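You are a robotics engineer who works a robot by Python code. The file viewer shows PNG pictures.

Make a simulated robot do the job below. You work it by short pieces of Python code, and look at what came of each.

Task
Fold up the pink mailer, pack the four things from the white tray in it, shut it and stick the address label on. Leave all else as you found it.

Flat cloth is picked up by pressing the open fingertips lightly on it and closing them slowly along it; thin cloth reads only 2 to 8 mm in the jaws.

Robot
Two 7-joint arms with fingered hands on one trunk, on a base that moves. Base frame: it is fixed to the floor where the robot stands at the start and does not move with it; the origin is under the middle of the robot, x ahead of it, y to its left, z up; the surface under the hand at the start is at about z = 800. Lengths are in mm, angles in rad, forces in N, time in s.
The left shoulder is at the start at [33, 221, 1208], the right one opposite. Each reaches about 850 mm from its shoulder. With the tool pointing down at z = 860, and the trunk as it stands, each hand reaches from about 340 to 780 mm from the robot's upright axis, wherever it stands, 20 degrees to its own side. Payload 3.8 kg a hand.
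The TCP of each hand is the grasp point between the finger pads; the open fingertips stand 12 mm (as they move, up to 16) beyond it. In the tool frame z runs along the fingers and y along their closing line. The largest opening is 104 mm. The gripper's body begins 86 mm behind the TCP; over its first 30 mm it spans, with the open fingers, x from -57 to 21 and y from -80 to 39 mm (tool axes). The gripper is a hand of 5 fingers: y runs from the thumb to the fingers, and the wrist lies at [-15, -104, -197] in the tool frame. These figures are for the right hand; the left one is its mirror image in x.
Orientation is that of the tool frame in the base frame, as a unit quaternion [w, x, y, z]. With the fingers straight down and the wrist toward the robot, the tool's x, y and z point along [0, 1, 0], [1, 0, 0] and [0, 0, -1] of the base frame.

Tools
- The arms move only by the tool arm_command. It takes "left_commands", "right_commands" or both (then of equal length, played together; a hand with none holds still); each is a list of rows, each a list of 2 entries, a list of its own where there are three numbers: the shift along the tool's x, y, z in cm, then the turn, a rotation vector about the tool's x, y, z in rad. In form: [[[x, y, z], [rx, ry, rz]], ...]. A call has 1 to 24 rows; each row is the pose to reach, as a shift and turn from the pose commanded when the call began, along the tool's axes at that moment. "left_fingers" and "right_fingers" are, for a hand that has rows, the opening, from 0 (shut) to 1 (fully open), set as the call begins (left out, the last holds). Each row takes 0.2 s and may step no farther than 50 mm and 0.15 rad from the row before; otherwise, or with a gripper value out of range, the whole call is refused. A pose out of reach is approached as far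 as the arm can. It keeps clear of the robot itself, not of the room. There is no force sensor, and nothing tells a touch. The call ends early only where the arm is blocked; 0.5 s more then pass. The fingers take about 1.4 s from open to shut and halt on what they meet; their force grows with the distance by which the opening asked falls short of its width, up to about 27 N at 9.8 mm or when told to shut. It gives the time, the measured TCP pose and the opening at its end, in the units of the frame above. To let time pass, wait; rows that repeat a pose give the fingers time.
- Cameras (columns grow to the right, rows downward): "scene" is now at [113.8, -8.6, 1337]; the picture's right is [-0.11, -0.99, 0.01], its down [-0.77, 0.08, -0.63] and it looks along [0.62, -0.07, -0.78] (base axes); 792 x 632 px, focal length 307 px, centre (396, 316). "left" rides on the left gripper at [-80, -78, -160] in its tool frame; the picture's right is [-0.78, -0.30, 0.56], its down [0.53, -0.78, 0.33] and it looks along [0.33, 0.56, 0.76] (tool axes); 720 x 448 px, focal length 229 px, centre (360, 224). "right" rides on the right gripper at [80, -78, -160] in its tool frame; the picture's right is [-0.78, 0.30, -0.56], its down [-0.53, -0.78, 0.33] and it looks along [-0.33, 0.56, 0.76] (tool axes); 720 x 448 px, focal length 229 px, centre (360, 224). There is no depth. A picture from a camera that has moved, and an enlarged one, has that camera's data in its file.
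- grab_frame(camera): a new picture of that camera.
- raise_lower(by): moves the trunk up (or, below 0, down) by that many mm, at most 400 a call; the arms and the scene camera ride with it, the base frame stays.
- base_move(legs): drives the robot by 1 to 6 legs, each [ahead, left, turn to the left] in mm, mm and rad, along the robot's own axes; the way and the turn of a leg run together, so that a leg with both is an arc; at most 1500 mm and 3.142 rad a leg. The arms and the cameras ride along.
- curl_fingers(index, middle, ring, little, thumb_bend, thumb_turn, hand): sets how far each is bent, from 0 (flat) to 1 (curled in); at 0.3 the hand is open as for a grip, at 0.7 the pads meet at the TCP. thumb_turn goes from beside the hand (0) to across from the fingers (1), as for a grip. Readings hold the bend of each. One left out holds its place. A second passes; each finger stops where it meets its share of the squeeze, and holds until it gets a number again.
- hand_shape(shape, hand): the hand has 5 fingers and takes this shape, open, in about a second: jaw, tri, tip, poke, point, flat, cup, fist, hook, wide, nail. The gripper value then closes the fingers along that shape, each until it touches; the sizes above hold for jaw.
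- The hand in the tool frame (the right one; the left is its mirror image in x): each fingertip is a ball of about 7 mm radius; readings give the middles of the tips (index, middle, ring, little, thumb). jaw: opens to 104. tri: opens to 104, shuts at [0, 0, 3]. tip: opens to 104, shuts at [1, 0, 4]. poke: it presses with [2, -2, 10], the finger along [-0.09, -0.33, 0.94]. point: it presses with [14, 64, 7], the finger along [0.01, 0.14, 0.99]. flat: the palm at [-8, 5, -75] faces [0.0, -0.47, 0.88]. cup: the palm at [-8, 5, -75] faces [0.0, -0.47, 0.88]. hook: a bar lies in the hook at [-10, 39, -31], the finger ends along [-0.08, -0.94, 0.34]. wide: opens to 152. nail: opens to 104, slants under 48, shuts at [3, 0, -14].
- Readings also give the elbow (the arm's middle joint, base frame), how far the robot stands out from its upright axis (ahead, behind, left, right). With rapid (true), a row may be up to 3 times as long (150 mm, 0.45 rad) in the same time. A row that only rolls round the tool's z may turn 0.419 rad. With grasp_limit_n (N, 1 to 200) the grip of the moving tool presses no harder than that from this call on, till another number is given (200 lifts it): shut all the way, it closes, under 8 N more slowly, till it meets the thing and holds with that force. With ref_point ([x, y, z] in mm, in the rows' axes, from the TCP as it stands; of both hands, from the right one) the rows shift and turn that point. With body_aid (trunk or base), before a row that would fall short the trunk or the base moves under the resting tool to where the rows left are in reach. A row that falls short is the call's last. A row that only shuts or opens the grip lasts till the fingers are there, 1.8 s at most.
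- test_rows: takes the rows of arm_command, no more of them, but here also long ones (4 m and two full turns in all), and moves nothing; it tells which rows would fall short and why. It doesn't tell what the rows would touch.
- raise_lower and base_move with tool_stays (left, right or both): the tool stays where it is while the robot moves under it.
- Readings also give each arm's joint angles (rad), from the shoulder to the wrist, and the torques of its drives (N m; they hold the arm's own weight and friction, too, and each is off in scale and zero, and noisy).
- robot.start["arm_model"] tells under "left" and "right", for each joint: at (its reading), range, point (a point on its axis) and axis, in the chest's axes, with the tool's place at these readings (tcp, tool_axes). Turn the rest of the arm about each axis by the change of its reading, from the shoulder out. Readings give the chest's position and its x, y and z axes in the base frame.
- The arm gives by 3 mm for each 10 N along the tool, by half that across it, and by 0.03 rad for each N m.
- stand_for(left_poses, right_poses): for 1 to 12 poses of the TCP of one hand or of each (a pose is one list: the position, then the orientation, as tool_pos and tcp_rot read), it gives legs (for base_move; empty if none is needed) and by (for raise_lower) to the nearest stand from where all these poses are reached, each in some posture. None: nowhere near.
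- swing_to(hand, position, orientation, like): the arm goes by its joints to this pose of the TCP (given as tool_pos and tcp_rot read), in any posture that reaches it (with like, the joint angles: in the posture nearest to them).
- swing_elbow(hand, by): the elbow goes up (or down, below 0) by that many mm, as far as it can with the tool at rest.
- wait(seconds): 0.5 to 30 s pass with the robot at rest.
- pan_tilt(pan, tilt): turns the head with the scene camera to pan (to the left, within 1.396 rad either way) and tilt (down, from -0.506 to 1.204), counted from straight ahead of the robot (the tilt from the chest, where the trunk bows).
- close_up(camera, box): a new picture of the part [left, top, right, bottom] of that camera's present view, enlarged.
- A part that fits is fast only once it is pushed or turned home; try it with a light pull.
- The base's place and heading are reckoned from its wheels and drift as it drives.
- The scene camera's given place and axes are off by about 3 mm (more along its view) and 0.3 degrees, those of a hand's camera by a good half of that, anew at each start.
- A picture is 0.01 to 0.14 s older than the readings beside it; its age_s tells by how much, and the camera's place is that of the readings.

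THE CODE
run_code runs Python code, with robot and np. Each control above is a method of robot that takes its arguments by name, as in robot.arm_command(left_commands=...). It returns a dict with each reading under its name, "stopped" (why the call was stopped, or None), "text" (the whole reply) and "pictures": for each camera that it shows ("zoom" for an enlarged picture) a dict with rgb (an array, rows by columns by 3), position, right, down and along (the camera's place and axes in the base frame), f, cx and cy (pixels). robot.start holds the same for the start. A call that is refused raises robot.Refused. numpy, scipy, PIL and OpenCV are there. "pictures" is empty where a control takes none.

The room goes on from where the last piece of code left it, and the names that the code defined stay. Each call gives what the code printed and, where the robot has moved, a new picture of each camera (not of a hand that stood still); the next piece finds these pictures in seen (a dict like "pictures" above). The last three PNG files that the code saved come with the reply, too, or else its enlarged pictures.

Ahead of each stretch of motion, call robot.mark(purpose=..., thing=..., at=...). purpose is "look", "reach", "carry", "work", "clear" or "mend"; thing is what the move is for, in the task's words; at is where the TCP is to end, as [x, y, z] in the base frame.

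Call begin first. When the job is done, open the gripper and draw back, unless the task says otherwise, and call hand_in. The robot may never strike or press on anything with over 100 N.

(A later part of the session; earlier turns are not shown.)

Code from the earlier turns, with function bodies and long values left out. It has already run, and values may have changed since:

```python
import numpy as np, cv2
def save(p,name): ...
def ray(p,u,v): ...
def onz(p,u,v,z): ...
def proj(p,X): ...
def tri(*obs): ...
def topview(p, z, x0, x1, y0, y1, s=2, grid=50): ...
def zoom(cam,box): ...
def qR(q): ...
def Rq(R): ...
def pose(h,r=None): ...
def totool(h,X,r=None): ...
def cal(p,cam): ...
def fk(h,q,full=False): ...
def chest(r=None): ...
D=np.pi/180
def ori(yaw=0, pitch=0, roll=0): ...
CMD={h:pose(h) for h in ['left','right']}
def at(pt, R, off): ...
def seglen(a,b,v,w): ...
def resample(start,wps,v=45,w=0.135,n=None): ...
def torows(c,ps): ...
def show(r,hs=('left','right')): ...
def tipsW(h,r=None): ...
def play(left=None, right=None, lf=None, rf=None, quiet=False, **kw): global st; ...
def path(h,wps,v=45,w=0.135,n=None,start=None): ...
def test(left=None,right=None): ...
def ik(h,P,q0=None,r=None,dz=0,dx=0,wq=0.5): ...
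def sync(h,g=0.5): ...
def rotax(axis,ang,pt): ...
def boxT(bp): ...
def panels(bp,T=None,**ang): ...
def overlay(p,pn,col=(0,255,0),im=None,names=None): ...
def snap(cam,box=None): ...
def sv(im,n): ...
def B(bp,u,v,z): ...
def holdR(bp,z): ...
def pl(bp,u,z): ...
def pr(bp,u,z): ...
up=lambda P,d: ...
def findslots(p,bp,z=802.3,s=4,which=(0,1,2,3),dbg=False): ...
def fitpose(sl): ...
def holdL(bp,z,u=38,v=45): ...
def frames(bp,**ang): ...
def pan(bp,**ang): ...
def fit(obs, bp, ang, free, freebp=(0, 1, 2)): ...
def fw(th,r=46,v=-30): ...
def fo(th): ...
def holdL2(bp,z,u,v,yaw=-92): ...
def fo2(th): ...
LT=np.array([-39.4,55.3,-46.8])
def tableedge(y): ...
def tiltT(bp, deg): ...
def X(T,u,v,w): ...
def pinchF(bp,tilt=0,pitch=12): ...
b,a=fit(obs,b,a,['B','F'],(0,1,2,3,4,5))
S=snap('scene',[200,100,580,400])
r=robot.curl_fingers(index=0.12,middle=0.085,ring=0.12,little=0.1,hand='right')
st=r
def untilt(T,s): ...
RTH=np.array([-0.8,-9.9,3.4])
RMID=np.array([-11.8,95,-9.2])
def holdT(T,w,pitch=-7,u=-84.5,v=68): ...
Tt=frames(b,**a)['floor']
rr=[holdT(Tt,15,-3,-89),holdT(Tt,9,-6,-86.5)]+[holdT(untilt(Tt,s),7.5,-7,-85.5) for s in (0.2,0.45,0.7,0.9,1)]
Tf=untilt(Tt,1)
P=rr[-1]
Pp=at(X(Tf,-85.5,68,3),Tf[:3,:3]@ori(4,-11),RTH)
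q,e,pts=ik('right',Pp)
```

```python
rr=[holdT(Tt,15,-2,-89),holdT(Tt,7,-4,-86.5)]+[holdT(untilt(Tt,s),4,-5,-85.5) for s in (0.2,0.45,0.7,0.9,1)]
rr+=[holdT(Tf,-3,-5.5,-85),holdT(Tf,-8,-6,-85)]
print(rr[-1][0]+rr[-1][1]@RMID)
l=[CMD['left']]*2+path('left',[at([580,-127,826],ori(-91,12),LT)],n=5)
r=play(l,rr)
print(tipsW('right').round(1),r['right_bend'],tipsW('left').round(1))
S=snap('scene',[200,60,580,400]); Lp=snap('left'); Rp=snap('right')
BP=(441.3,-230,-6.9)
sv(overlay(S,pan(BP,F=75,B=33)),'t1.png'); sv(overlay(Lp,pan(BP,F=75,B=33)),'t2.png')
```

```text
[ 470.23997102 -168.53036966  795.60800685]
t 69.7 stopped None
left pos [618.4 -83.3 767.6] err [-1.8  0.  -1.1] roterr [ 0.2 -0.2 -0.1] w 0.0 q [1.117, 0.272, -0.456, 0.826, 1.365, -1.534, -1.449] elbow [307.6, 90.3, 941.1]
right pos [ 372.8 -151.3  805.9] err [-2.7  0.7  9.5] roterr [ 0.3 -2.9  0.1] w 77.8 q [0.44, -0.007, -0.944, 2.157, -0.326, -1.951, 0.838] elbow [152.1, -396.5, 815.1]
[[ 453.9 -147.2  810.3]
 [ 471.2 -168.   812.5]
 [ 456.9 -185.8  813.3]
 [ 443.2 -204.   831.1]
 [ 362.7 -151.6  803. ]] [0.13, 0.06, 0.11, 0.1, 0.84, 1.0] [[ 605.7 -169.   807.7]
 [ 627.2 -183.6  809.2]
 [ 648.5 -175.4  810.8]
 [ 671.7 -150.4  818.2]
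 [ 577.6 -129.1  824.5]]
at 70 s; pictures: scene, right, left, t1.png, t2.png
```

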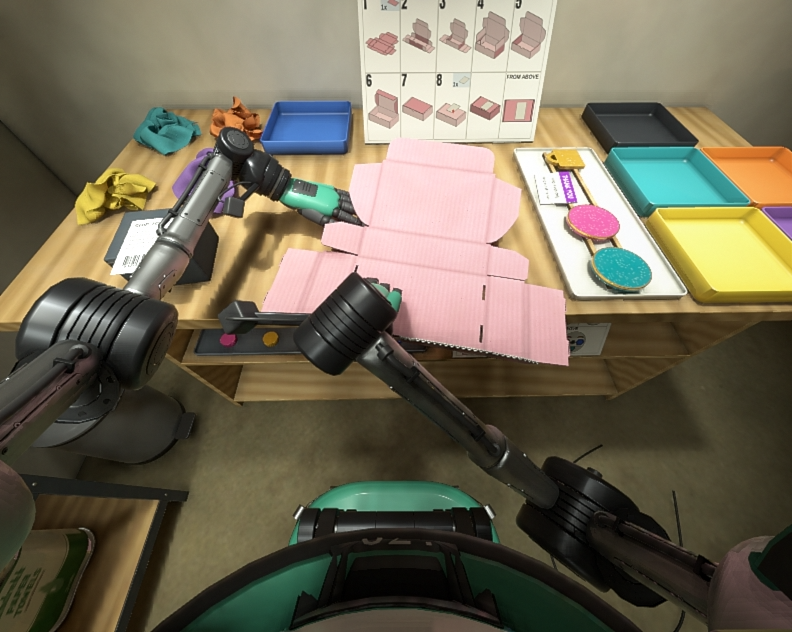

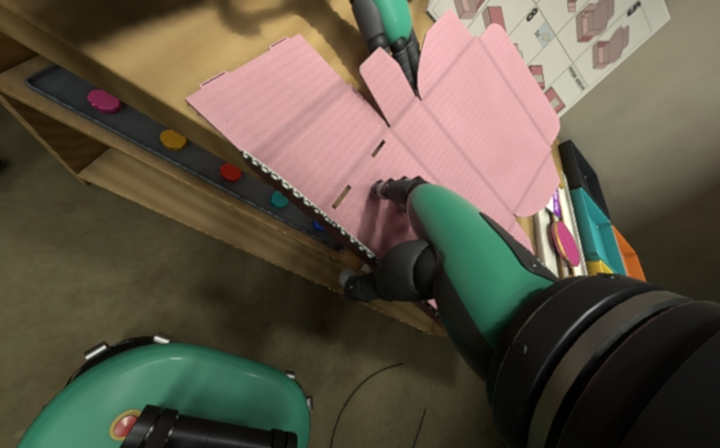

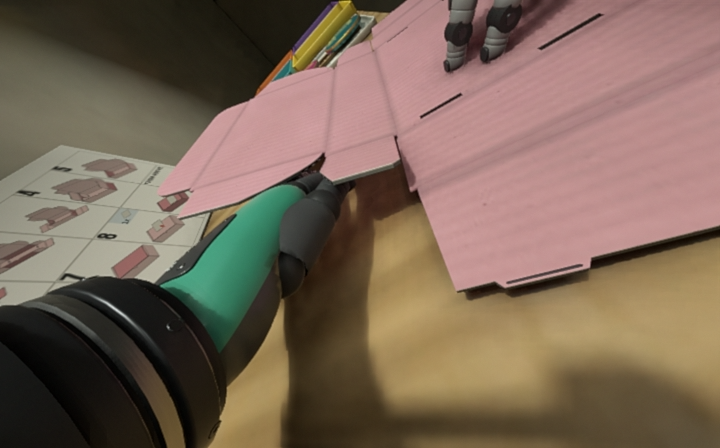

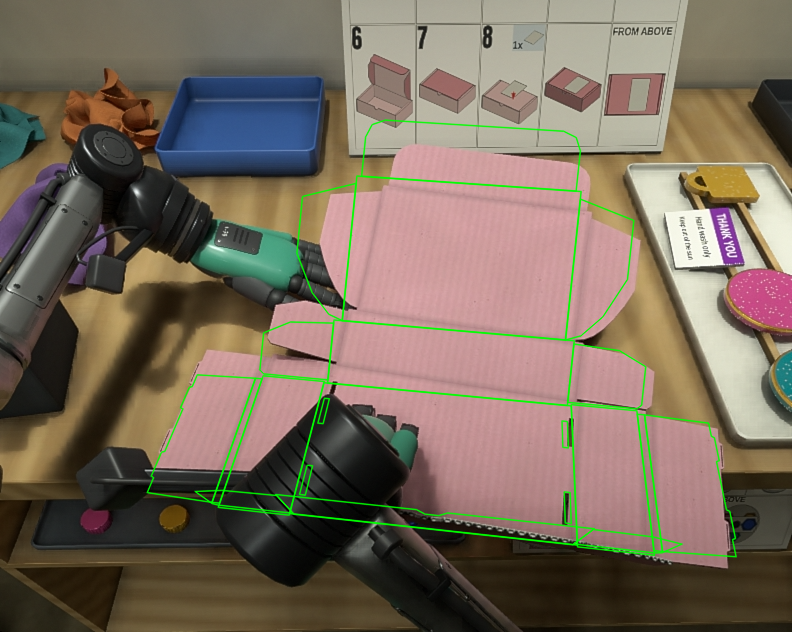

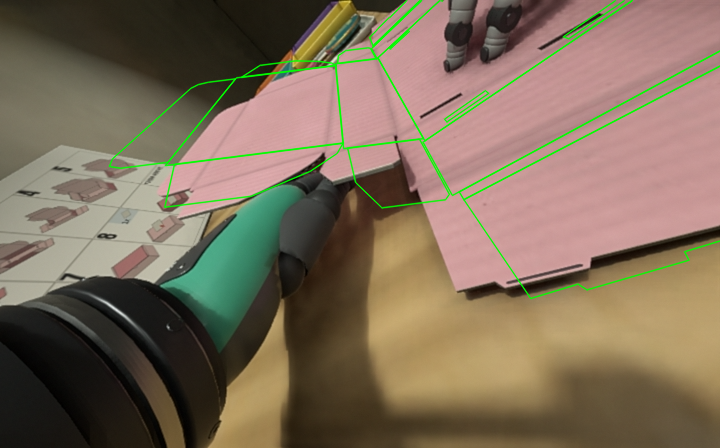

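```python
obs=[(S,330,194,'dL',245,154.5),(S,640,240,'dR',245,-154.5),(S,571,434,'floor',37.6,-109.5),(S,565,511,'floor',-37.6,-109.5),(S,717,428,'iR',66,-238.5),(S,206,351,'iL',66,238.5),(S,727,568,'iR',-66,-238.5),(S,654,371,'eBR',113,-179),(S,383,184,'lid',268,104.5),(S,591,210,'lid',268,-104.5),(S,274,305,'eBL',113,179),
 (Rp,300,35,'iL',66,238.5),(Rp,187,99,'iL',-66,238.5),(Rp,378,149,'floor',37.6,109.5),(Rp,342,196,'floor',-37.6,109.5),(Rp,242,152,'eFL',-113,179),(Lp,441,105,'floor',37.6,109.5),(Lp,570,32,'floor',-37.6,109.5),(Lp,457,291,'iL',66,238.5),(Lp,180,216,'dL',245,154.5),(Lp,332,183,'eBL',113,179),(Lp,333,67,'B',131,-112.5),(Lp,325,152,'B',131,112.5)]
b,a=fit(obs,BP,dict(F=75,B=25),['B','F','lid','dL','eBL'],(0,1,2,3,4,5))
F=frames(b,**a); Ti=np.linalg.inv(F['floor'])
print('right tips in floor frame',np.array([X(Ti,*t) for t in tipsW('right')]).round(1))
print('left tips in floor frame',np.array([X(Ti,*t) for t in tipsW('left')]).round(1))
sv(overlay(Lp,pan(b,**a)),'t2.png'); print(st['right_joint torques'])
```

```text
bp [ 447.6 -232.1  -10.5  805.3    1.6   -5.2] {'B': 16.8, 'F': 67.9, 'lid': -1.5, 'dL': 6.4, 'eBL': 15.6} res [1.1 1.1 1.4 1.4 1.3 2.7 1.8 0.4 0.4 2.  0.3 0.6 0.7 0.3 0.8 0.8 0.9 0.4
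 0.3 2.6 1.1 2.9 1.5]
right tips in floor frame [[ -8.8  84.7   3.5]
 [ 12.1  67.5   4.3]
 [  1.4  47.5   6.6]
 [ -7.1  27.5  25.8]
 [-98.   63.8   4.9]]
left tips in floor frame [[143.6  90.7 -13. ]
 [167.4  80.2 -13.4]
 [186.9  92.1 -13.9]
 [205.7 121.1  -8.9]
 [110.2 125.3   5.9]]
[0.66, -0.08, 2.08, 0.22, 0.88, -0.3, -0.08]
at 70 s; pictures: t2.png
```

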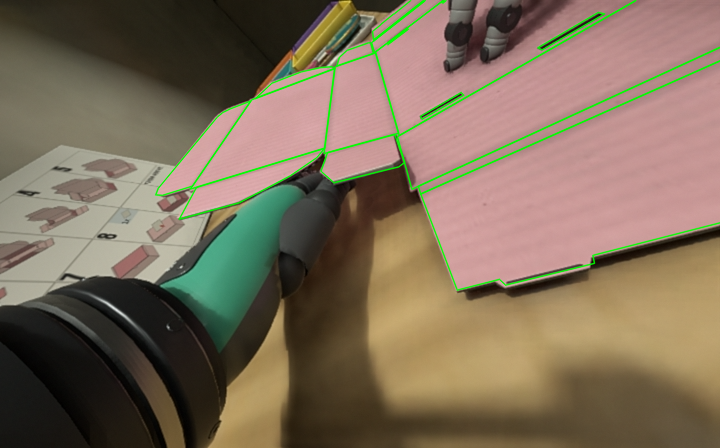

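```python
b2,a2=fit(obs,(447,-232,-10),a,['B','F','lid','dL','eBL'],(0,1,2))
sv(snap('scene',[510,260,610,370])['rgb'],'z1.png'); sv(snap('right',[320,170,460,320])['rgb'],'z2.png'); sv(snap('left',[380,0,620,130])['rgb'],'z3.png')
```

```text
bp [ 450.3 -231.9  -11.   802.3    0.     0. ] {'B': 28.4, 'F': 58.8, 'lid': -6.7, 'dL': 14.2, 'eBL': 22.8} res [ 0.8  2.8  2.   4.3  2.7  7.3  4.4  0.5  3.4  1.5  5.2 13.5  2.5  4.9
  1.6  1.  11.1  6.8  6.   0.7  5.9  4.   7. ]
at 70 s; pictures: z1.png, z2.png, z3.png
```

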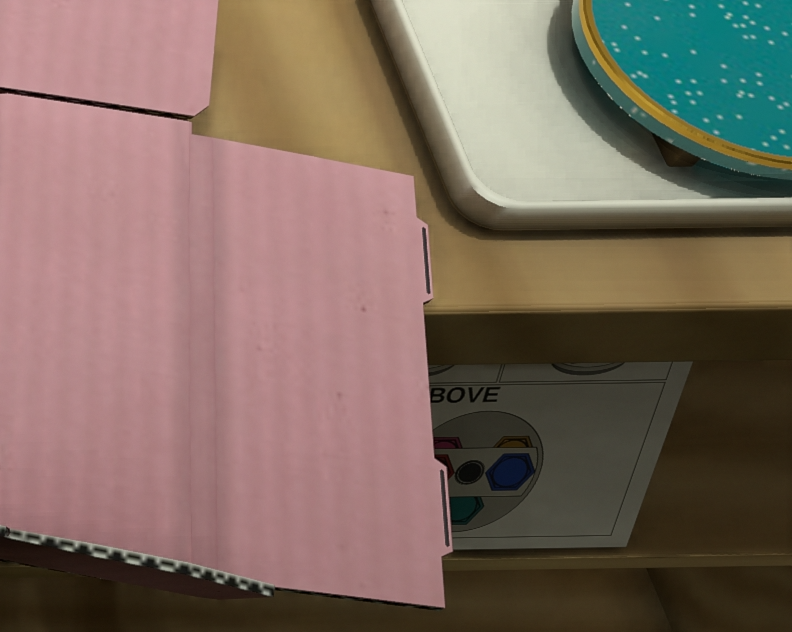

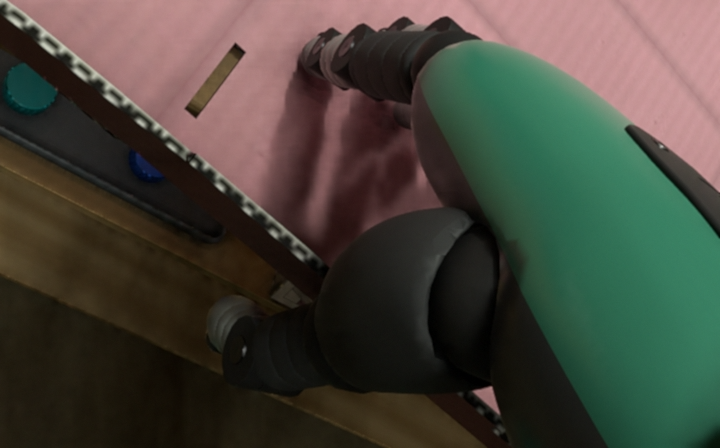

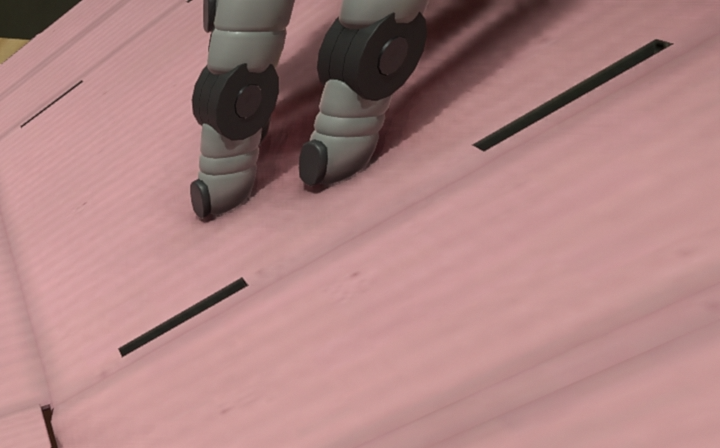

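```python
robot.mark(purpose='mend',thing='back wall of the pink mailer',at=[373,-151,803])
r=robot.curl_fingers(thumb_bend=0.5,hand='right'); st=r
print(r['time_s'],r['right_fingertips'],r['right_bend'],r['right_joint torques']); show(r); print(tipsW('right').round(1))
S=snap('scene',[200,60,580,400]); Lp=snap('left'); Rp=snap('right')
sv(overlay(S,pan(b2,**a2)),'t1.png'); sv(overlay(Lp,pan(b2,**a2)),'t2.png')
```

```text
71.0 [[9.7, 86.2, -14.4], [-11.7, 100.2, -14.4], [-31.2, 83.9, -11.4], [-49.1, 71.4, -29.4], [-15.2, -39.0, 2.5]] [0.1, 0.05, 0.12, 0.1, 0.08, 1.0] [1.15, -0.99, 1.84, 0.75, 1.12, -0.7, -0.01]
t 71.0 stopped None
left pos [619.7 -82.8 766.6] err [-0.5  0.5 -2.1] roterr [ 0.5 -0.2 -0. ] w 0.0 q [1.117, 0.272, -0.457, 0.829, 1.363, -1.532, -1.442] elbow [307.6, 90.3, 941.1]
right pos [ 374.7 -150.5  803.7] err [-0.8  1.5  7.3] roterr [-0.4 -2.7  0. ] w 113.5 q [0.445, -0.009, -0.946, 2.149, -0.33, -1.955, 0.834] elbow [152.4, -393.1, 814.6]
[[ 462.  -145.1  813.2]
 [ 474.9 -167.1  812.5]
 [ 457.5 -185.8  810.5]
 [ 445.1 -203.   829.2]
 [ 334.9 -163.8  803.5]]
at 71 s; pictures: scene, right, t1.png, t2.png
```

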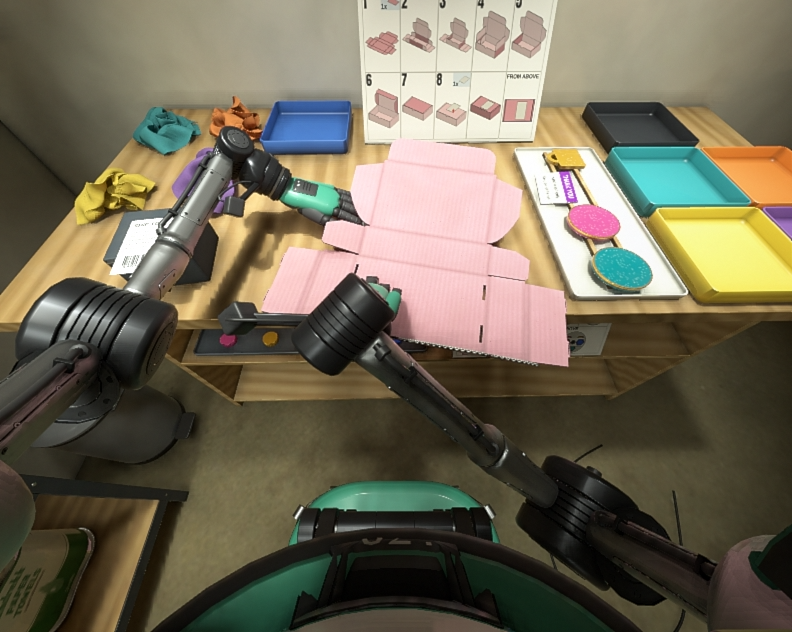

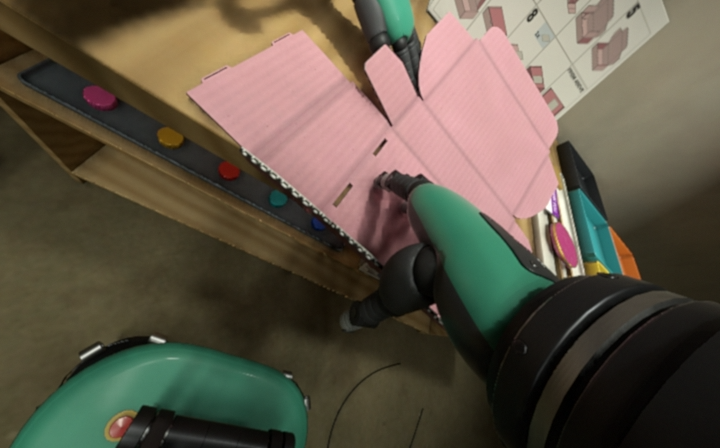

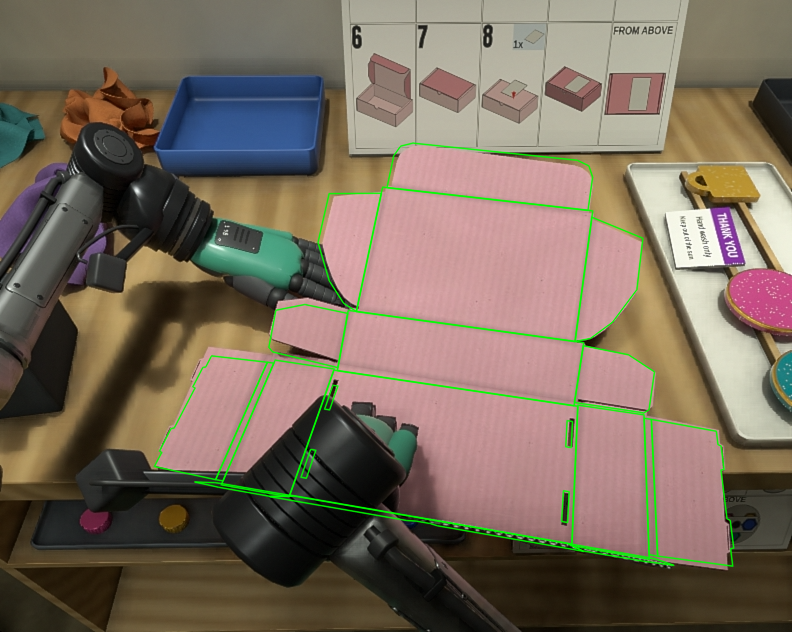

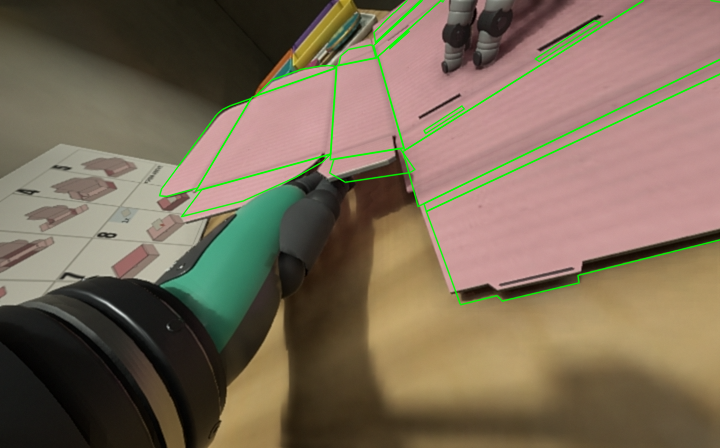

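```python
def jac(h,r,pt):
    c,C=chest(r); P,RR,pts,axs=fk(h,r[h+'_joint angles'],True); pts=pts@C.T+c; axs=axs@C.T
    return np.array([np.cross(axs[i],np.asarray(pt)-pts[i]) for i in range(7)])
print(st['left_joint torques'],st['left_fingertips'],st['left_bend'])
d=np.array(st['left_joint torques'])-np.array([21.36,0.55,3.21,6.93,1.38,0.06,0.06])
J=jac('left',st,tipsW('left')[4]); w=np.array([1,1,1,1,3,3,3.])
print(d.round(2),'force on left hand',np.linalg.lstsq(J*w[:,None],-d*w,rcond=None)[0].round(1))
J=jac('right',st,tipsW('right')[1]); print(J.round(0))
sv(snap('left',[290,120,430,230])['rgb'],'z1.png'); sv(snap('right',[320,170,460,340])['rgb'],'z2.png'); sv(snap('right',[340,20,450,130])['rgb'],'z3.png')
```

```text
[24.15, -0.38, 3.64, 7.72, 2.7, -0.38, 0.1] [[-11.2, 94.3, -20.9], [9.4, 105.5, -18.5], [32.1, 98.4, -23.4], [54.8, 75.0, -35.8], [-40.0, 57.3, -46.8]] [0.01, 0.0, 0.0, 0.01, 0.7, 0.0]
[ 2.79 -0.93  0.43  0.79  1.32 -0.44  0.04] force on left hand [ 0.  0. -0.]
[[ 281.    0.  408.]
 [  61. -371. -247.]
 [ 244. -329.   57.]
 [ -42.   63.  367.]
 [-127.  194. -133.]
 [ 139.  194.  132.]
 [   1.  -53.    2.]]
at 71 s; pictures: z1.png, z2.png, z3.png
```

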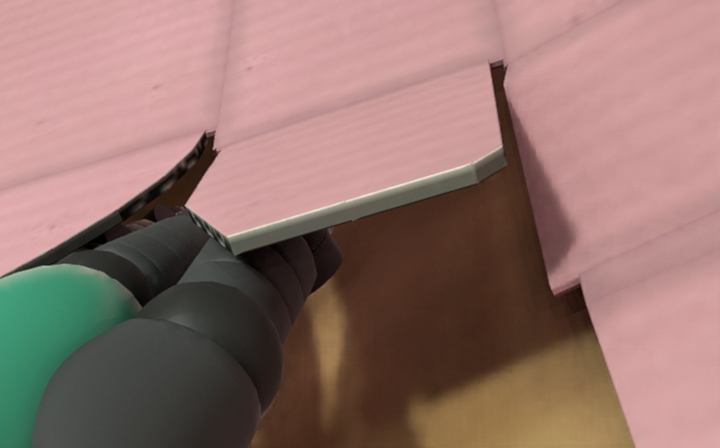

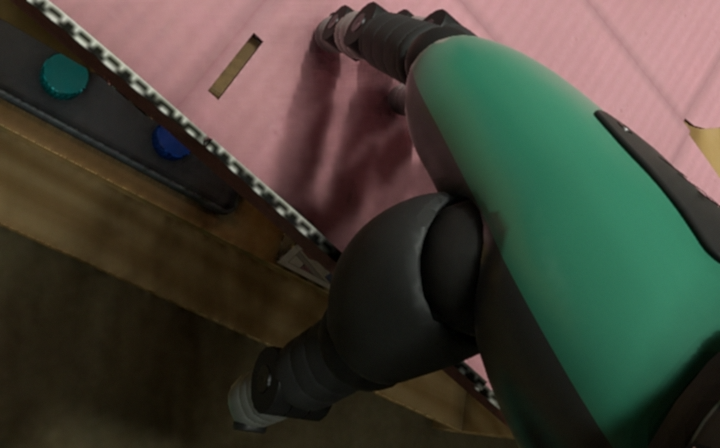

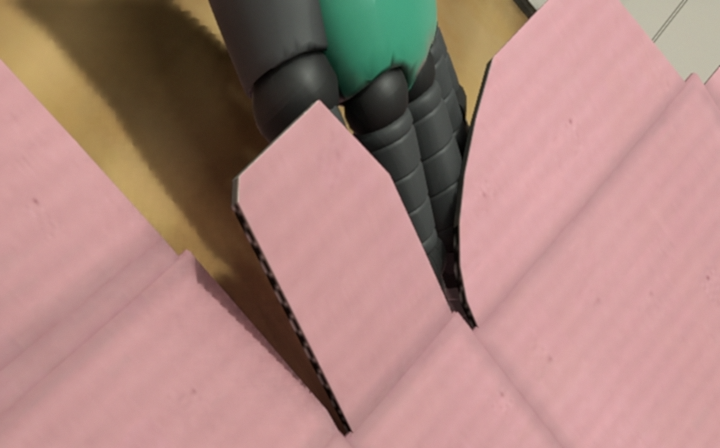

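```python
BP=(449.5,-232,-10.7)
def bw(th,r=53,v=97,off=10): return B(BP,71+r*np.cos(th*D)+off*np.sin(th*D),v,802+r*np.sin(th*D)-off*np.cos(th*D))
l=[CMD['left'],at(B(BP,118,118,826),ori(-90,12),LT),at(B(BP,120,108,827),ori(-90,12),LT),at(B(BP,120,99,829),ori(-90,12),LT),at(bw(46),ori(-91,11),LT),at(bw(55),ori(-93,10),LT)]
rr=[up(CMD['right'],-4),up(CMD['right'],-7)]
test(l)
robot.mark(purpose='work',thing='back wall of the pink mailer',at=list(l[-1][0]))
r=play(l,rr)
print(tipsW('right').round(1),r['right_bend'],tipsW('left').round(1),r['left_joint torques'],r['right_joint torques'])
S=snap('scene',[200,0,580,400]); Lp=snap('left'); Rp=snap('right')
sv(overlay(S,pan(BP,F=70,B=55)),'t1.png'); sv(overlay(Lp,pan(BP,F=70,B=55)),'t2.png')
```

```text
every row is in reach
left fingertips at the last pose, as now bent (base frame): [[601.0, -201.0, 820.0], [621.0, -215.0, 820.0], [644.0, -207.0, 824.0], [668.0, -184.0, 832.0], [575.0, -159.0, 840.0]]
t 72.8 stopped None
left pos [ 616.9 -111.   781.2] err [-0.1  1.8 -2.8] roterr [0.  0.2 0.2] w 0.0 q [1.143, 0.232, -0.485, 0.852, 1.335, -1.546, -1.388] elbow [316.5, 74.4, 943.5]
right pos [ 373.9 -151.2  801.9] err [-1.6  0.8 12.5] roterr [-0.2 -4.9 -1.2] w 127.2 q [0.433, 0.007, -0.969, 2.159, -0.368, -1.934, 0.866] elbow [152.0, -399.9, 813.2]
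[[ 461.3 -146.7  814.3]
 [ 474.3 -173.1  817.3]
 [ 457.6 -190.5  813.3]
 [ 442.2 -205.3  829.9]
 [ 320.8 -164.5  803.8]] [0.08, 0.03, 0.11, 0.1, 0.22, 1.0] [[ 601.9 -198.6  817.8]
 [ 623.5 -212.8  819.2]
 [ 644.6 -205.3  821.2]
 [ 668.5 -181.2  829.3]
 [ 577.8 -158.   834.9]] [23.79, -5.88, 3.01, 10.06, 4.42, -0.8, 0.31] [-1.54, 0.32, 1.2, -1.57, 3.09, -0.25, -0.3]
at 73 s; pictures: scene, right, left, t1.png, t2.png
```

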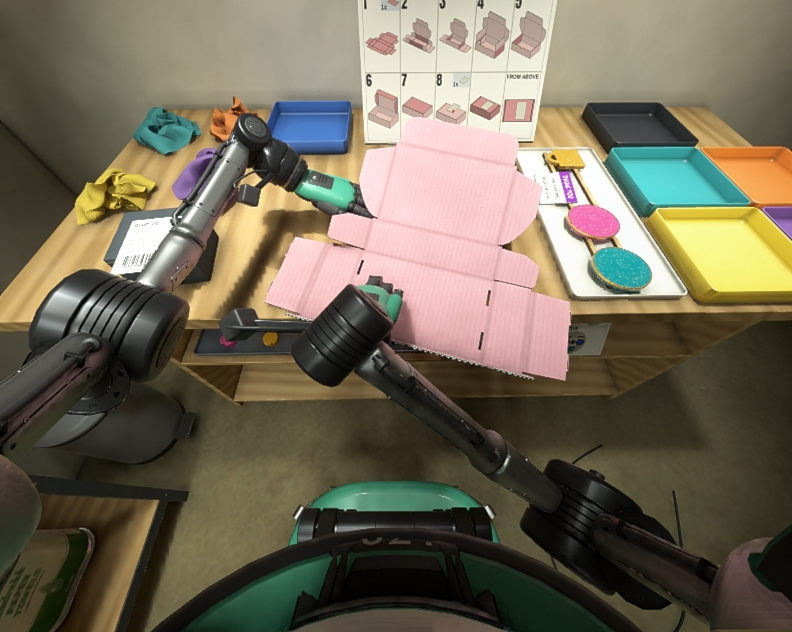

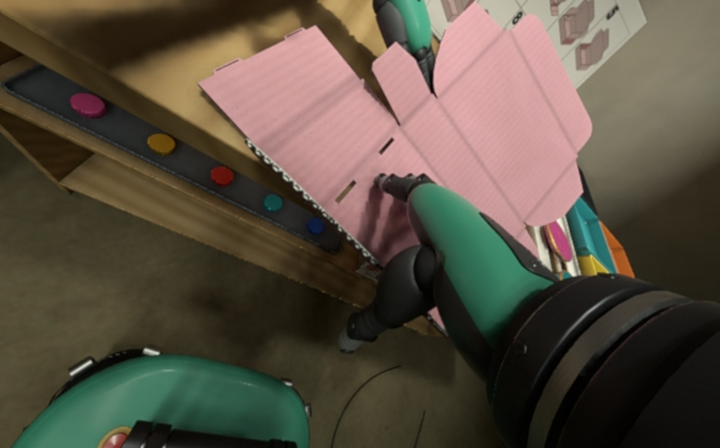

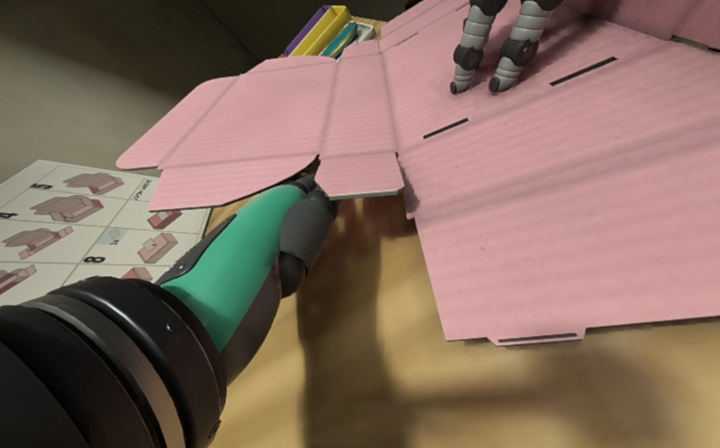

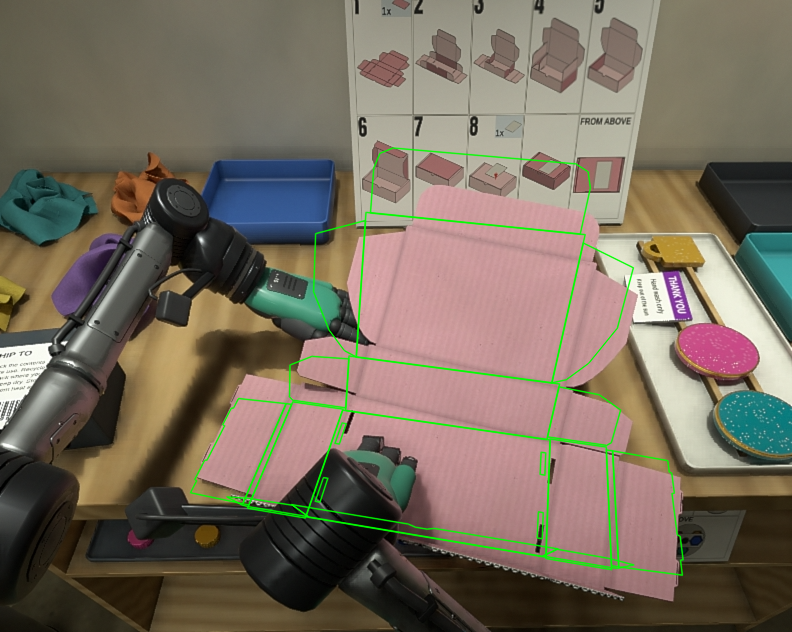

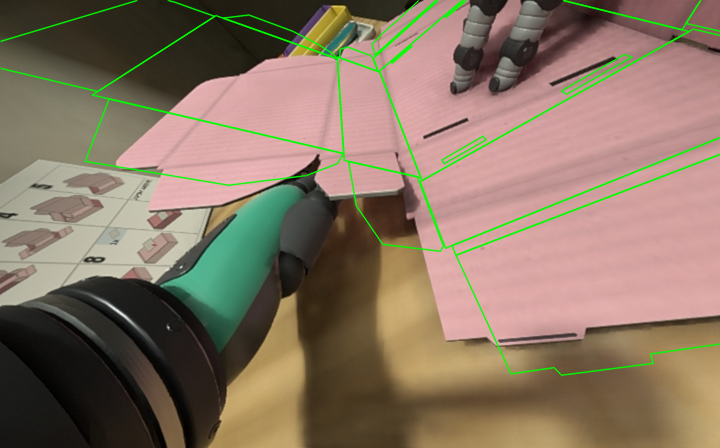

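```python
obs=[(S,360,237,'dL',245,154.5),(S,634,297,'dR',245,-154.5),(S,552,470,'floor',37.6,-109.5),(S,539,538,'floor',-37.6,-109.5),(S,680,477,'iR',66,-238.5),(S,246,375,'iL',66,238.5),(S,674,600,'iR',-66,-238.5),(S,632,418,'eBR',113,-179),(S,408,224,'lid',268,104.5),(S,597,262,'lid',268,-104.5),(S,303,344,'eBL',113,179),(S,348,422,'floor',37.6,109.5),
 (Rp,316,26,'iL',66,238.5),(Rp,197,82,'iL',-66,238.5),(Rp,386,146,'floor',37.6,109.5),(Rp,346,191,'floor',-37.6,109.5),(Rp,246,139,'eFL',-113,179),(Lp,446,128,'floor',37.6,109.5),(Lp,584,71,'floor',-37.6,109.5),(Lp,446,341,'iL',66,238.5),(Lp,149,210,'dL',245,154.5),(Lp,331,197,'eBL',113,179),(Lp,319,154,'B',131,112.5)]
b,a=fit(obs,b,a,['B','F','lid','dL','eBL'],(0,1,2,3,4,5))
F=frames(b,**a); Ti=np.linalg.inv(F['floor'])
print('right tips in floor frame',np.array([X(Ti,*t) for t in tipsW('right')]).round(1))
print('left tips in floor frame',np.array([X(Ti,*t) for t in tipsW('left')]).round(1))
print('left tips in wall frame',np.array([X(np.linalg.inv(F['B']),*t) for t in tipsW('left')]).round(1))
sv(overlay(Lp,pan(b,**a)),'t2.png')
d=np.array(st['left_joint torques'])-np.array([21.6,0.3,3.1,6.93,1.38,0.06,0.06])
J=jac('left',st,tipsW('left')[4])/1000; w=np.array([1,1,1,1,3,3,3.])
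f=np.linalg.lstsq(J*w[:,None],-d*w,rcond=None)[0]; print('force on left hand',f.round(1),(J@f+d).round(2))
print({n:X(F['floor'],*p).round(0) for n,p in dict(FL=(-71,116,0),FR=(-71,-116,0),BL=(71,116,0),BR=(71,-116,0)).items()})
```

```text
bp [ 444.9 -236.5  -15.2  807.2    3.2   -8.8] {'B': 25.6, 'F': 64.1, 'lid': -5.1, 'dL': -2.3, 'eBL': 15.3} res [3.2 6.6 1.4 1.2 0.4 1.7 2.  2.2 2.5 1.  3.3 0.4 0.5 1.3 1.1 1.8 1.2 1.1
 1.3 1.2 0.6 1.  0.4]
right tips in floor frame [[  -6.6   91.3    3.1]
 [  13.2   69.3    4.3]
 [   1.1   47.9    3.3]
 [  -7.2   30.7   22.5]
 [-137.6   37.9   15.8]]
left tips in floor frame [[141.5  77.  -15.5]
 [166.   68.8 -17.4]
 [184.5  81.5 -19. ]
 [202.3 111.2 -15.2]
 [110.6 111.    4.7]]
left tips in wall frame [[127.9  77.  -44.4]
 [149.2  68.8 -56.8]
 [165.2  81.5 -66.2]
 [182.8 111.2 -70.5]
 [108.8 111.  -12.9]]
force on left hand [ 7.1  8.2 -8.3] [-0.21  0.38 -0.35 -0.28  0.21  0.09 -0.12]
{'FL': array([ 407., -106.,  803.]), 'FR': array([ 348., -330.,  790.]), 'BL': array([ 542., -143.,  825.]), 'BR': array([ 483., -367.,  812.])}
at 73 s; pictures: t2.png
```

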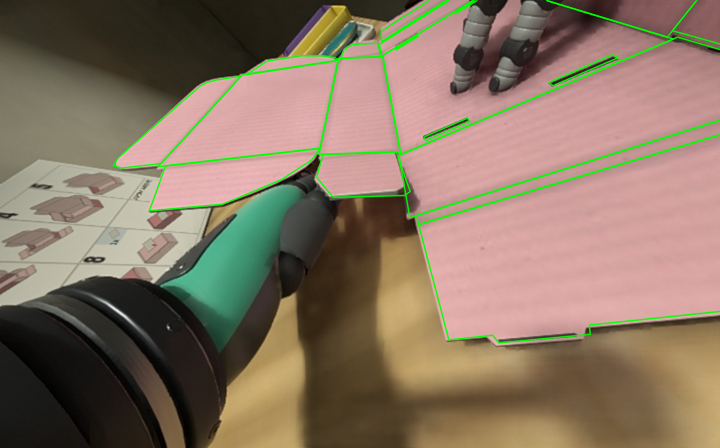

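```python
c=CMD['left']; cr=CMD['right']
l=[(c[0]+[0,2,0],c[1]),(c[0]+[1,3,0],c[1]),(c[0]+[2,3,0],c[1]),(c[0]+[2,3,0],c[1])]
rr=[(cr[0]+[0,0,-z],cr[1]) for z in (3,6,9,11)]
r=play(l,rr)
print(tipsW('right').round(1),r['right_bend'],tipsW('left').round(1),r['left_joint torques'],r['right_joint torques'])
S=snap('scene',[200,0,580,400]); Lp=snap('left'); Rp=snap('right')
BP=(447,-237,-15.2)
sv(overlay(S,pan(BP,F=70,B=50)),'t1.png'); sv(overlay(Lp,pan(BP,F=70,B=50)),'t2.png')
```

```text
t 74.3 stopped None
left pos [ 617.1 -110.   784.2] err [-1.9 -0.2  0.2] roterr [0.2 0.1 0.3] w 0.0 q [1.15, 0.23, -0.489, 0.848, 1.332, -1.548, -1.384] elbow [316.4, 73.3, 944.5]
right pos [ 375.  -151.8  792. ] err [-0.5  0.2 13.6] roterr [-0.5 -4.9 -0.7] w 129.6 q [0.417, 0.021, -0.972, 2.143, -0.368, -1.899, 0.871] elbow [147.6, -403.9, 812.9]
[[ 466.1 -147.7  807.6]
 [ 477.8 -172.5  808.2]
 [ 463.8 -190.7  806.5]
 [ 443.8 -205.2  820.2]
 [ 322.  -165.5  791.1]] [0.06, 0.02, 0.07, 0.1, 0.32, 1.0] [[ 602.2 -197.7  820.4]
 [ 623.9 -211.9  821.8]
 [ 644.9 -204.4  823.9]
 [ 668.8 -180.3  832.1]
 [ 572.  -156.   842.9]] [23.39, -1.0, 3.13, 7.43, 2.4, -0.47, 0.03] [-1.24, 0.35, 2.16, -1.83, 2.68, -0.75, -0.24]
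at 74 s; pictures: scene, right, t1.png, t2.png
```

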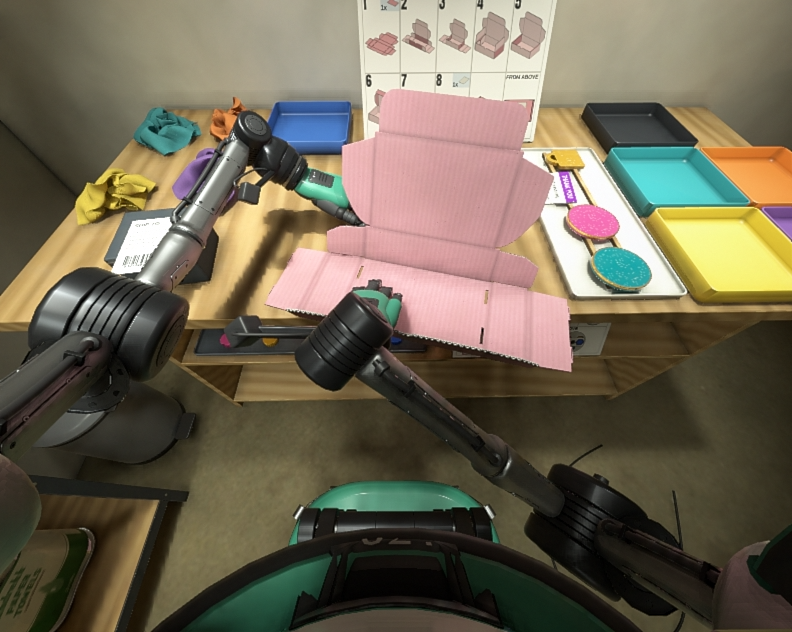

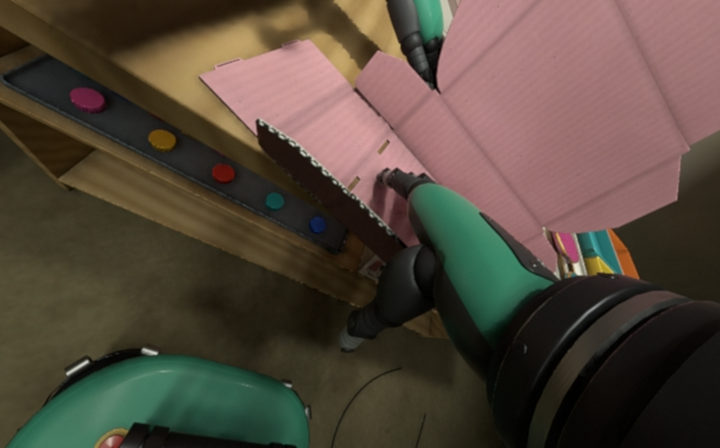

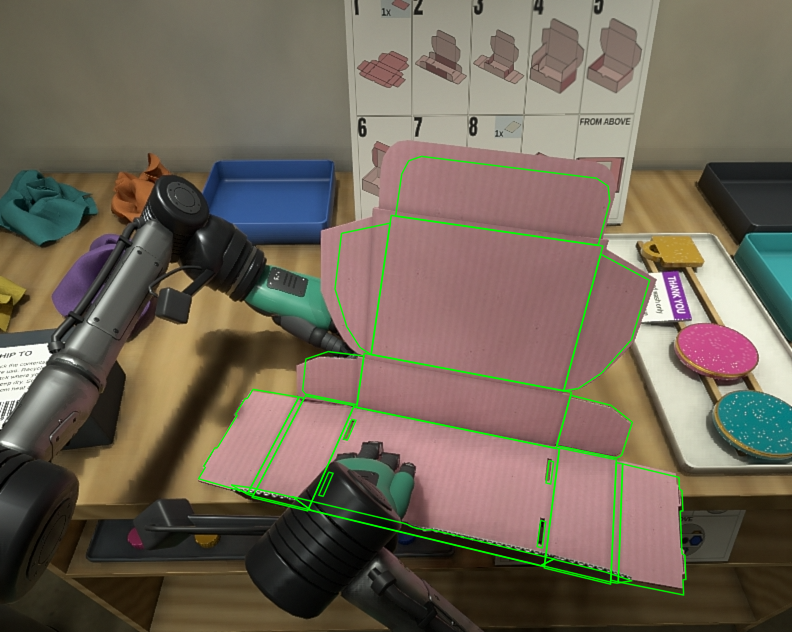

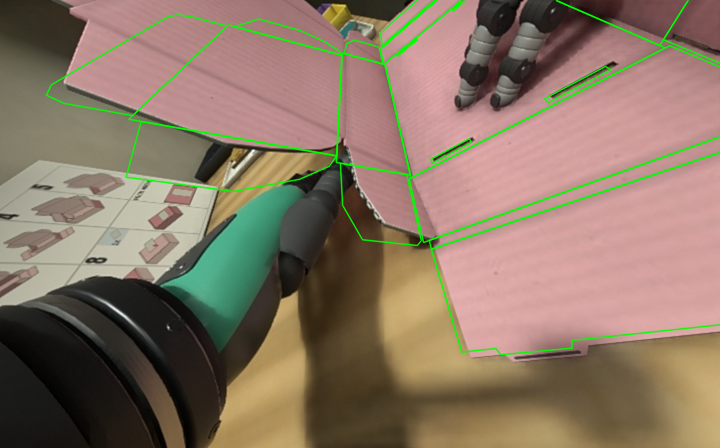

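```python
obs=[(S,321,229,'dL',245,154.5),(S,654,276,'dR',245,-154.5),(S,548,467,'floor',37.6,-109.5),(S,541,529,'floor',-37.6,-109.5),(S,678,472,'iR',66,-238.5),(S,249,391,'iL',66,238.5),(S,683,588,'iR',-66,-238.5),(S,632,421,'eBR',113,-179),(S,373,208,'lid',268,104.5),(S,607,241,'lid',268,-104.5),(S,297,363,'eBL',113,179),(S,348,432,'floor',37.6,109.5),
 (Rp,309,40,'iL',66,238.5),(Rp,198,76,'iL',-66,238.5),(Rp,384,147,'floor',37.6,109.5),(Rp,257,119,'eFL',-113,179),(Rp,378,51,'eBL',113,179),(Lp,453,152,'floor',37.6,109.5),(Lp,583,82,'floor',-37.6,109.5),(Lp,471,357,'iL',66,238.5),(Lp,65,85,'dL',245,154.5),(Lp,383,222,'eBL',113,179),(Lp,343,141,'B',131,112.5)]
b,a=fit(obs,BP,dict(F=70,B=60),['B','F','lid','dL','eBL'],(0,1,2))
F=frames(b,**a); Ti=np.linalg.inv(F['floor']); BP=b[:3]
print('right tips in floor frame',np.array([X(Ti,*t) for t in tipsW('right')]).round(1))
print('left tips in floor frame',np.array([X(Ti,*t) for t in tipsW('left')]).round(1))
print('left tips in wall frame',np.array([X(np.linalg.inv(F['B']),*t) for t in tipsW('left')]).round(1)); print(st['left_fingertips'])
sv(snap('left',[290,110,410,210])['rgb'],'z1.png'); sv(snap('right',[370,10,480,120])['rgb'],'z2.png')
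```

```text
bp [ 448.6 -235.6  -14.   802.3    0.     0. ] {'B': 68.0, 'F': 65.2, 'lid': -6.4, 'dL': 9.7, 'eBL': 5.7} res [2.1 0.8 2.1 1.6 2.6 0.2 0.4 1.  0.8 2.4 2.3 2.5 1.9 3.4 0.3 2.5 1.6 0.6
 2.9 1.  0.7 1.4 3.1]
right tips in floor frame [[  -4.3   89.5    5.3]
 [  13.    68.3    5.9]
 [   3.8   47.2    4.2]
 [ -12.1   28.4   17.9]
 [-139.8   37.4  -11.2]]
left tips in floor frame [[139.9  73.9  18.1]
 [164.3  65.4  19.5]
 [183.   77.8  21.6]
 [200.3 106.9  29.8]
 [100.5 107.1  40.6]]
left tips in wall frame [[ 113.6   73.9  -57. ]
 [ 124.1   65.4  -79.2]
 [ 133.    77.8  -95.7]
 [ 147.1  106.9 -108.7]
 [ 119.7  107.1  -12.2]]
[[-10.9, 93.2, -20.7], [11.4, 106.4, -19.9], [32.1, 98.4, -23.4], [54.8, 75.0, -35.8], [-43.0, 57.3, -49.6]]
at 74 s; pictures: z1.png, z2.png
```

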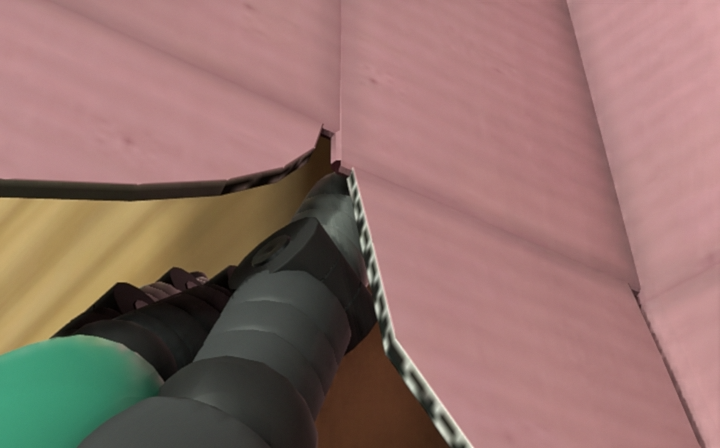

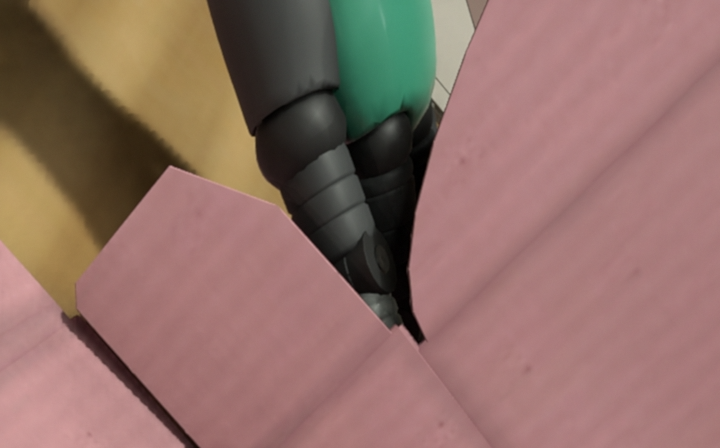

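```python
LT=np.array([-43.0,57.3,-49.6]); sync('left',0.3)
def bw(th,r=49,v=97,off=11): return B(BP,71+r*np.cos(th*D)+off*np.sin(th*D),v,802+r*np.sin(th*D)-off*np.cos(th*D))
l=[at(bw(th,v=v),ori(yw,p),LT) for th,v,yw,p in [(72,106,-94,10),(79,104,-96,10),(87,101,-98,10),(95,98,-100,9),(103,96,-101,8),(112,95,-102,8)]]
test(l)
r=play(l,None)
print(tipsW('right').round(1),r['right_bend'],tipsW('left').round(1),r['left_joint torques'],r['right_joint torques'])
S=snap('scene',[150,0,650,400]); Lp=snap('left'); Rp=snap('right')
sv(overlay(S,pan(BP,F=66,B=112)),'t1.png'); sv(overlay(Lp,pan(BP,F=66,B=112)),'t2.png'); sv(overlay(Rp,pan(BP,F=66,B=112)),'t3.png')
```

```text
every row is in reach
left fingertips at the last pose, as now bent (base frame): [[556.0, -204.0, 828.0], [574.0, -221.0, 829.0], [597.0, -217.0, 831.0], [624.0, -198.0, 840.0], [535.0, -159.0, 853.0]]
t 76.2 stopped None
left pos [ 584.4 -120.1  796.3] err [-0.6 -1.3  1.8] roterr [-0.4  0.4  0.1] w 0.0 q [1.115, 0.25, -0.51, 0.986, 1.351, -1.665, -1.393] elbow [310.0, 78.9, 938.9]
[[ 464.9 -145.4  808.3]
 [ 478.2 -171.7  808.9]
 [ 463.  -189.5  807.1]
 [ 442.  -203.5  819.2]
 [ 320.9 -165.   790.8]] [0.04, 0.0, 0.05, 0.1, 0.32, 1.0] [[ 555.5 -205.1  830.5]
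 [ 574.7 -222.6  831.6]
 [ 596.7 -218.6  833.7]
 [ 624.1 -198.9  842.5]
 [ 538.1 -161.3  851.8]] [18.8, -1.11, 2.34, 6.96, 1.95, -0.87, -0.04] [0.24, 0.6, 2.72, -1.77, 1.8, -0.51, -0.19]
at 76 s; pictures: scene, left, t1.png, t2.png, t3.png
```

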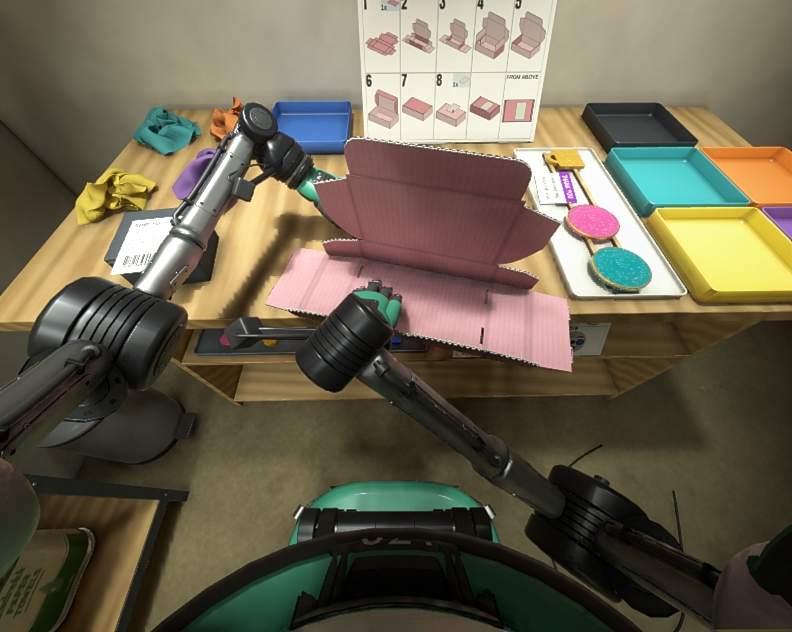

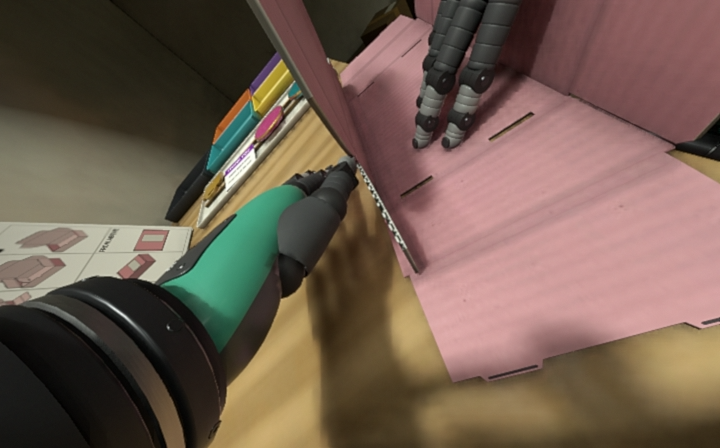

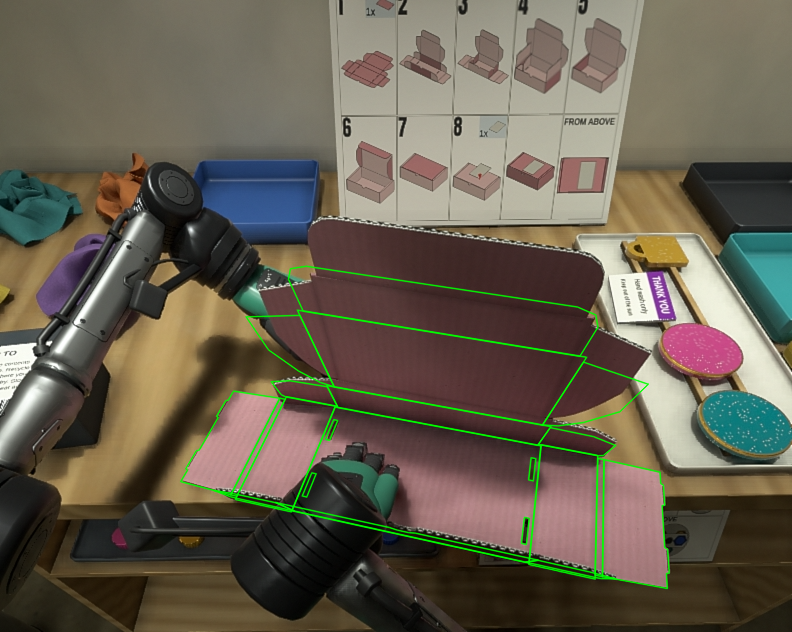

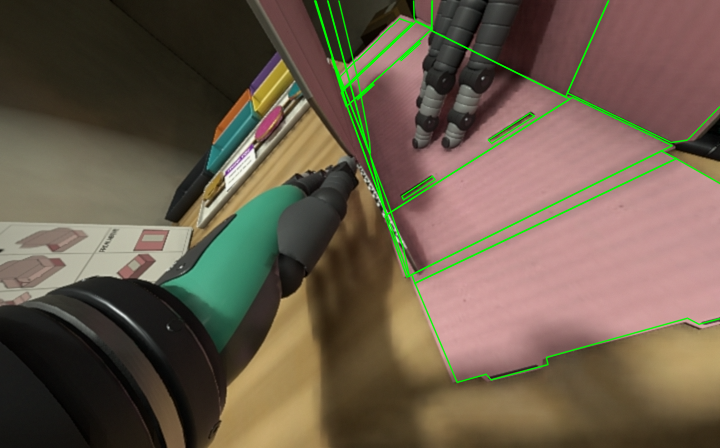

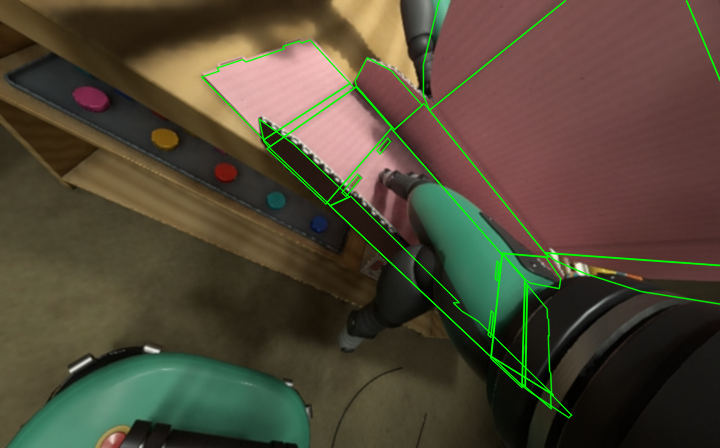

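```python
l=[at(bw(th,r=r_,v=95),ori(-102,p),LT) for th,r_,p in [(120,48,8),(128,47.5,8),(135,47,8),(142,47,8),(148,47,8),(153,47,8)]]
r=play(l,None)
print(tipsW('right').round(1),r['right_bend'],tipsW('left').round(1),r['left_joint torques'],r['right_joint torques'])
S=snap('scene',[150,0,650,400]); Lp=snap('left'); Rp=snap('right')
sv(overlay(S,pan(BP,F=66,B=140,lid=-8)),'t1.png'); sv(overlay(Lp,pan(BP,F=66,B=140,lid=-8)),'t2.png'); sv(overlay(Rp,pan(BP,F=66,B=140,lid=-8)),'t3.png')
```

```text
t 77.9 stopped None
left pos [ 555.8 -114.3  780.7] err [-1.3 -2.4  4.7] roterr [-0.8  0.3  0.1] w 0.0 q [0.998, 0.321, -0.515, 1.159, 1.389, -1.642, -1.347] elbow [289.3, 96.3, 916.6]
[[ 467.  -147.7  807.5]
 [ 479.3 -173.2  808.1]
 [ 464.8 -191.1  807.2]
 [ 441.6 -204.8  816.2]
 [ 319.2 -166.6  789.2]] [0.02, 0.0, 0.03, 0.1, 0.32, 1.0] [[ 526.7 -200.2  816.2]
 [ 546.  -216.5  816.8]
 [ 568.  -212.5  819. ]
 [ 595.4 -192.7  827.5]
 [ 515.4 -159.2  837.9]] [14.77, 0.49, 1.4, 4.14, -0.25, -0.68, -0.36] [0.65, -0.1, 2.49, -0.8, 1.27, -0.63, -0.1]
at 78 s; pictures: scene, left, t1.png, t2.png, t3.png
```

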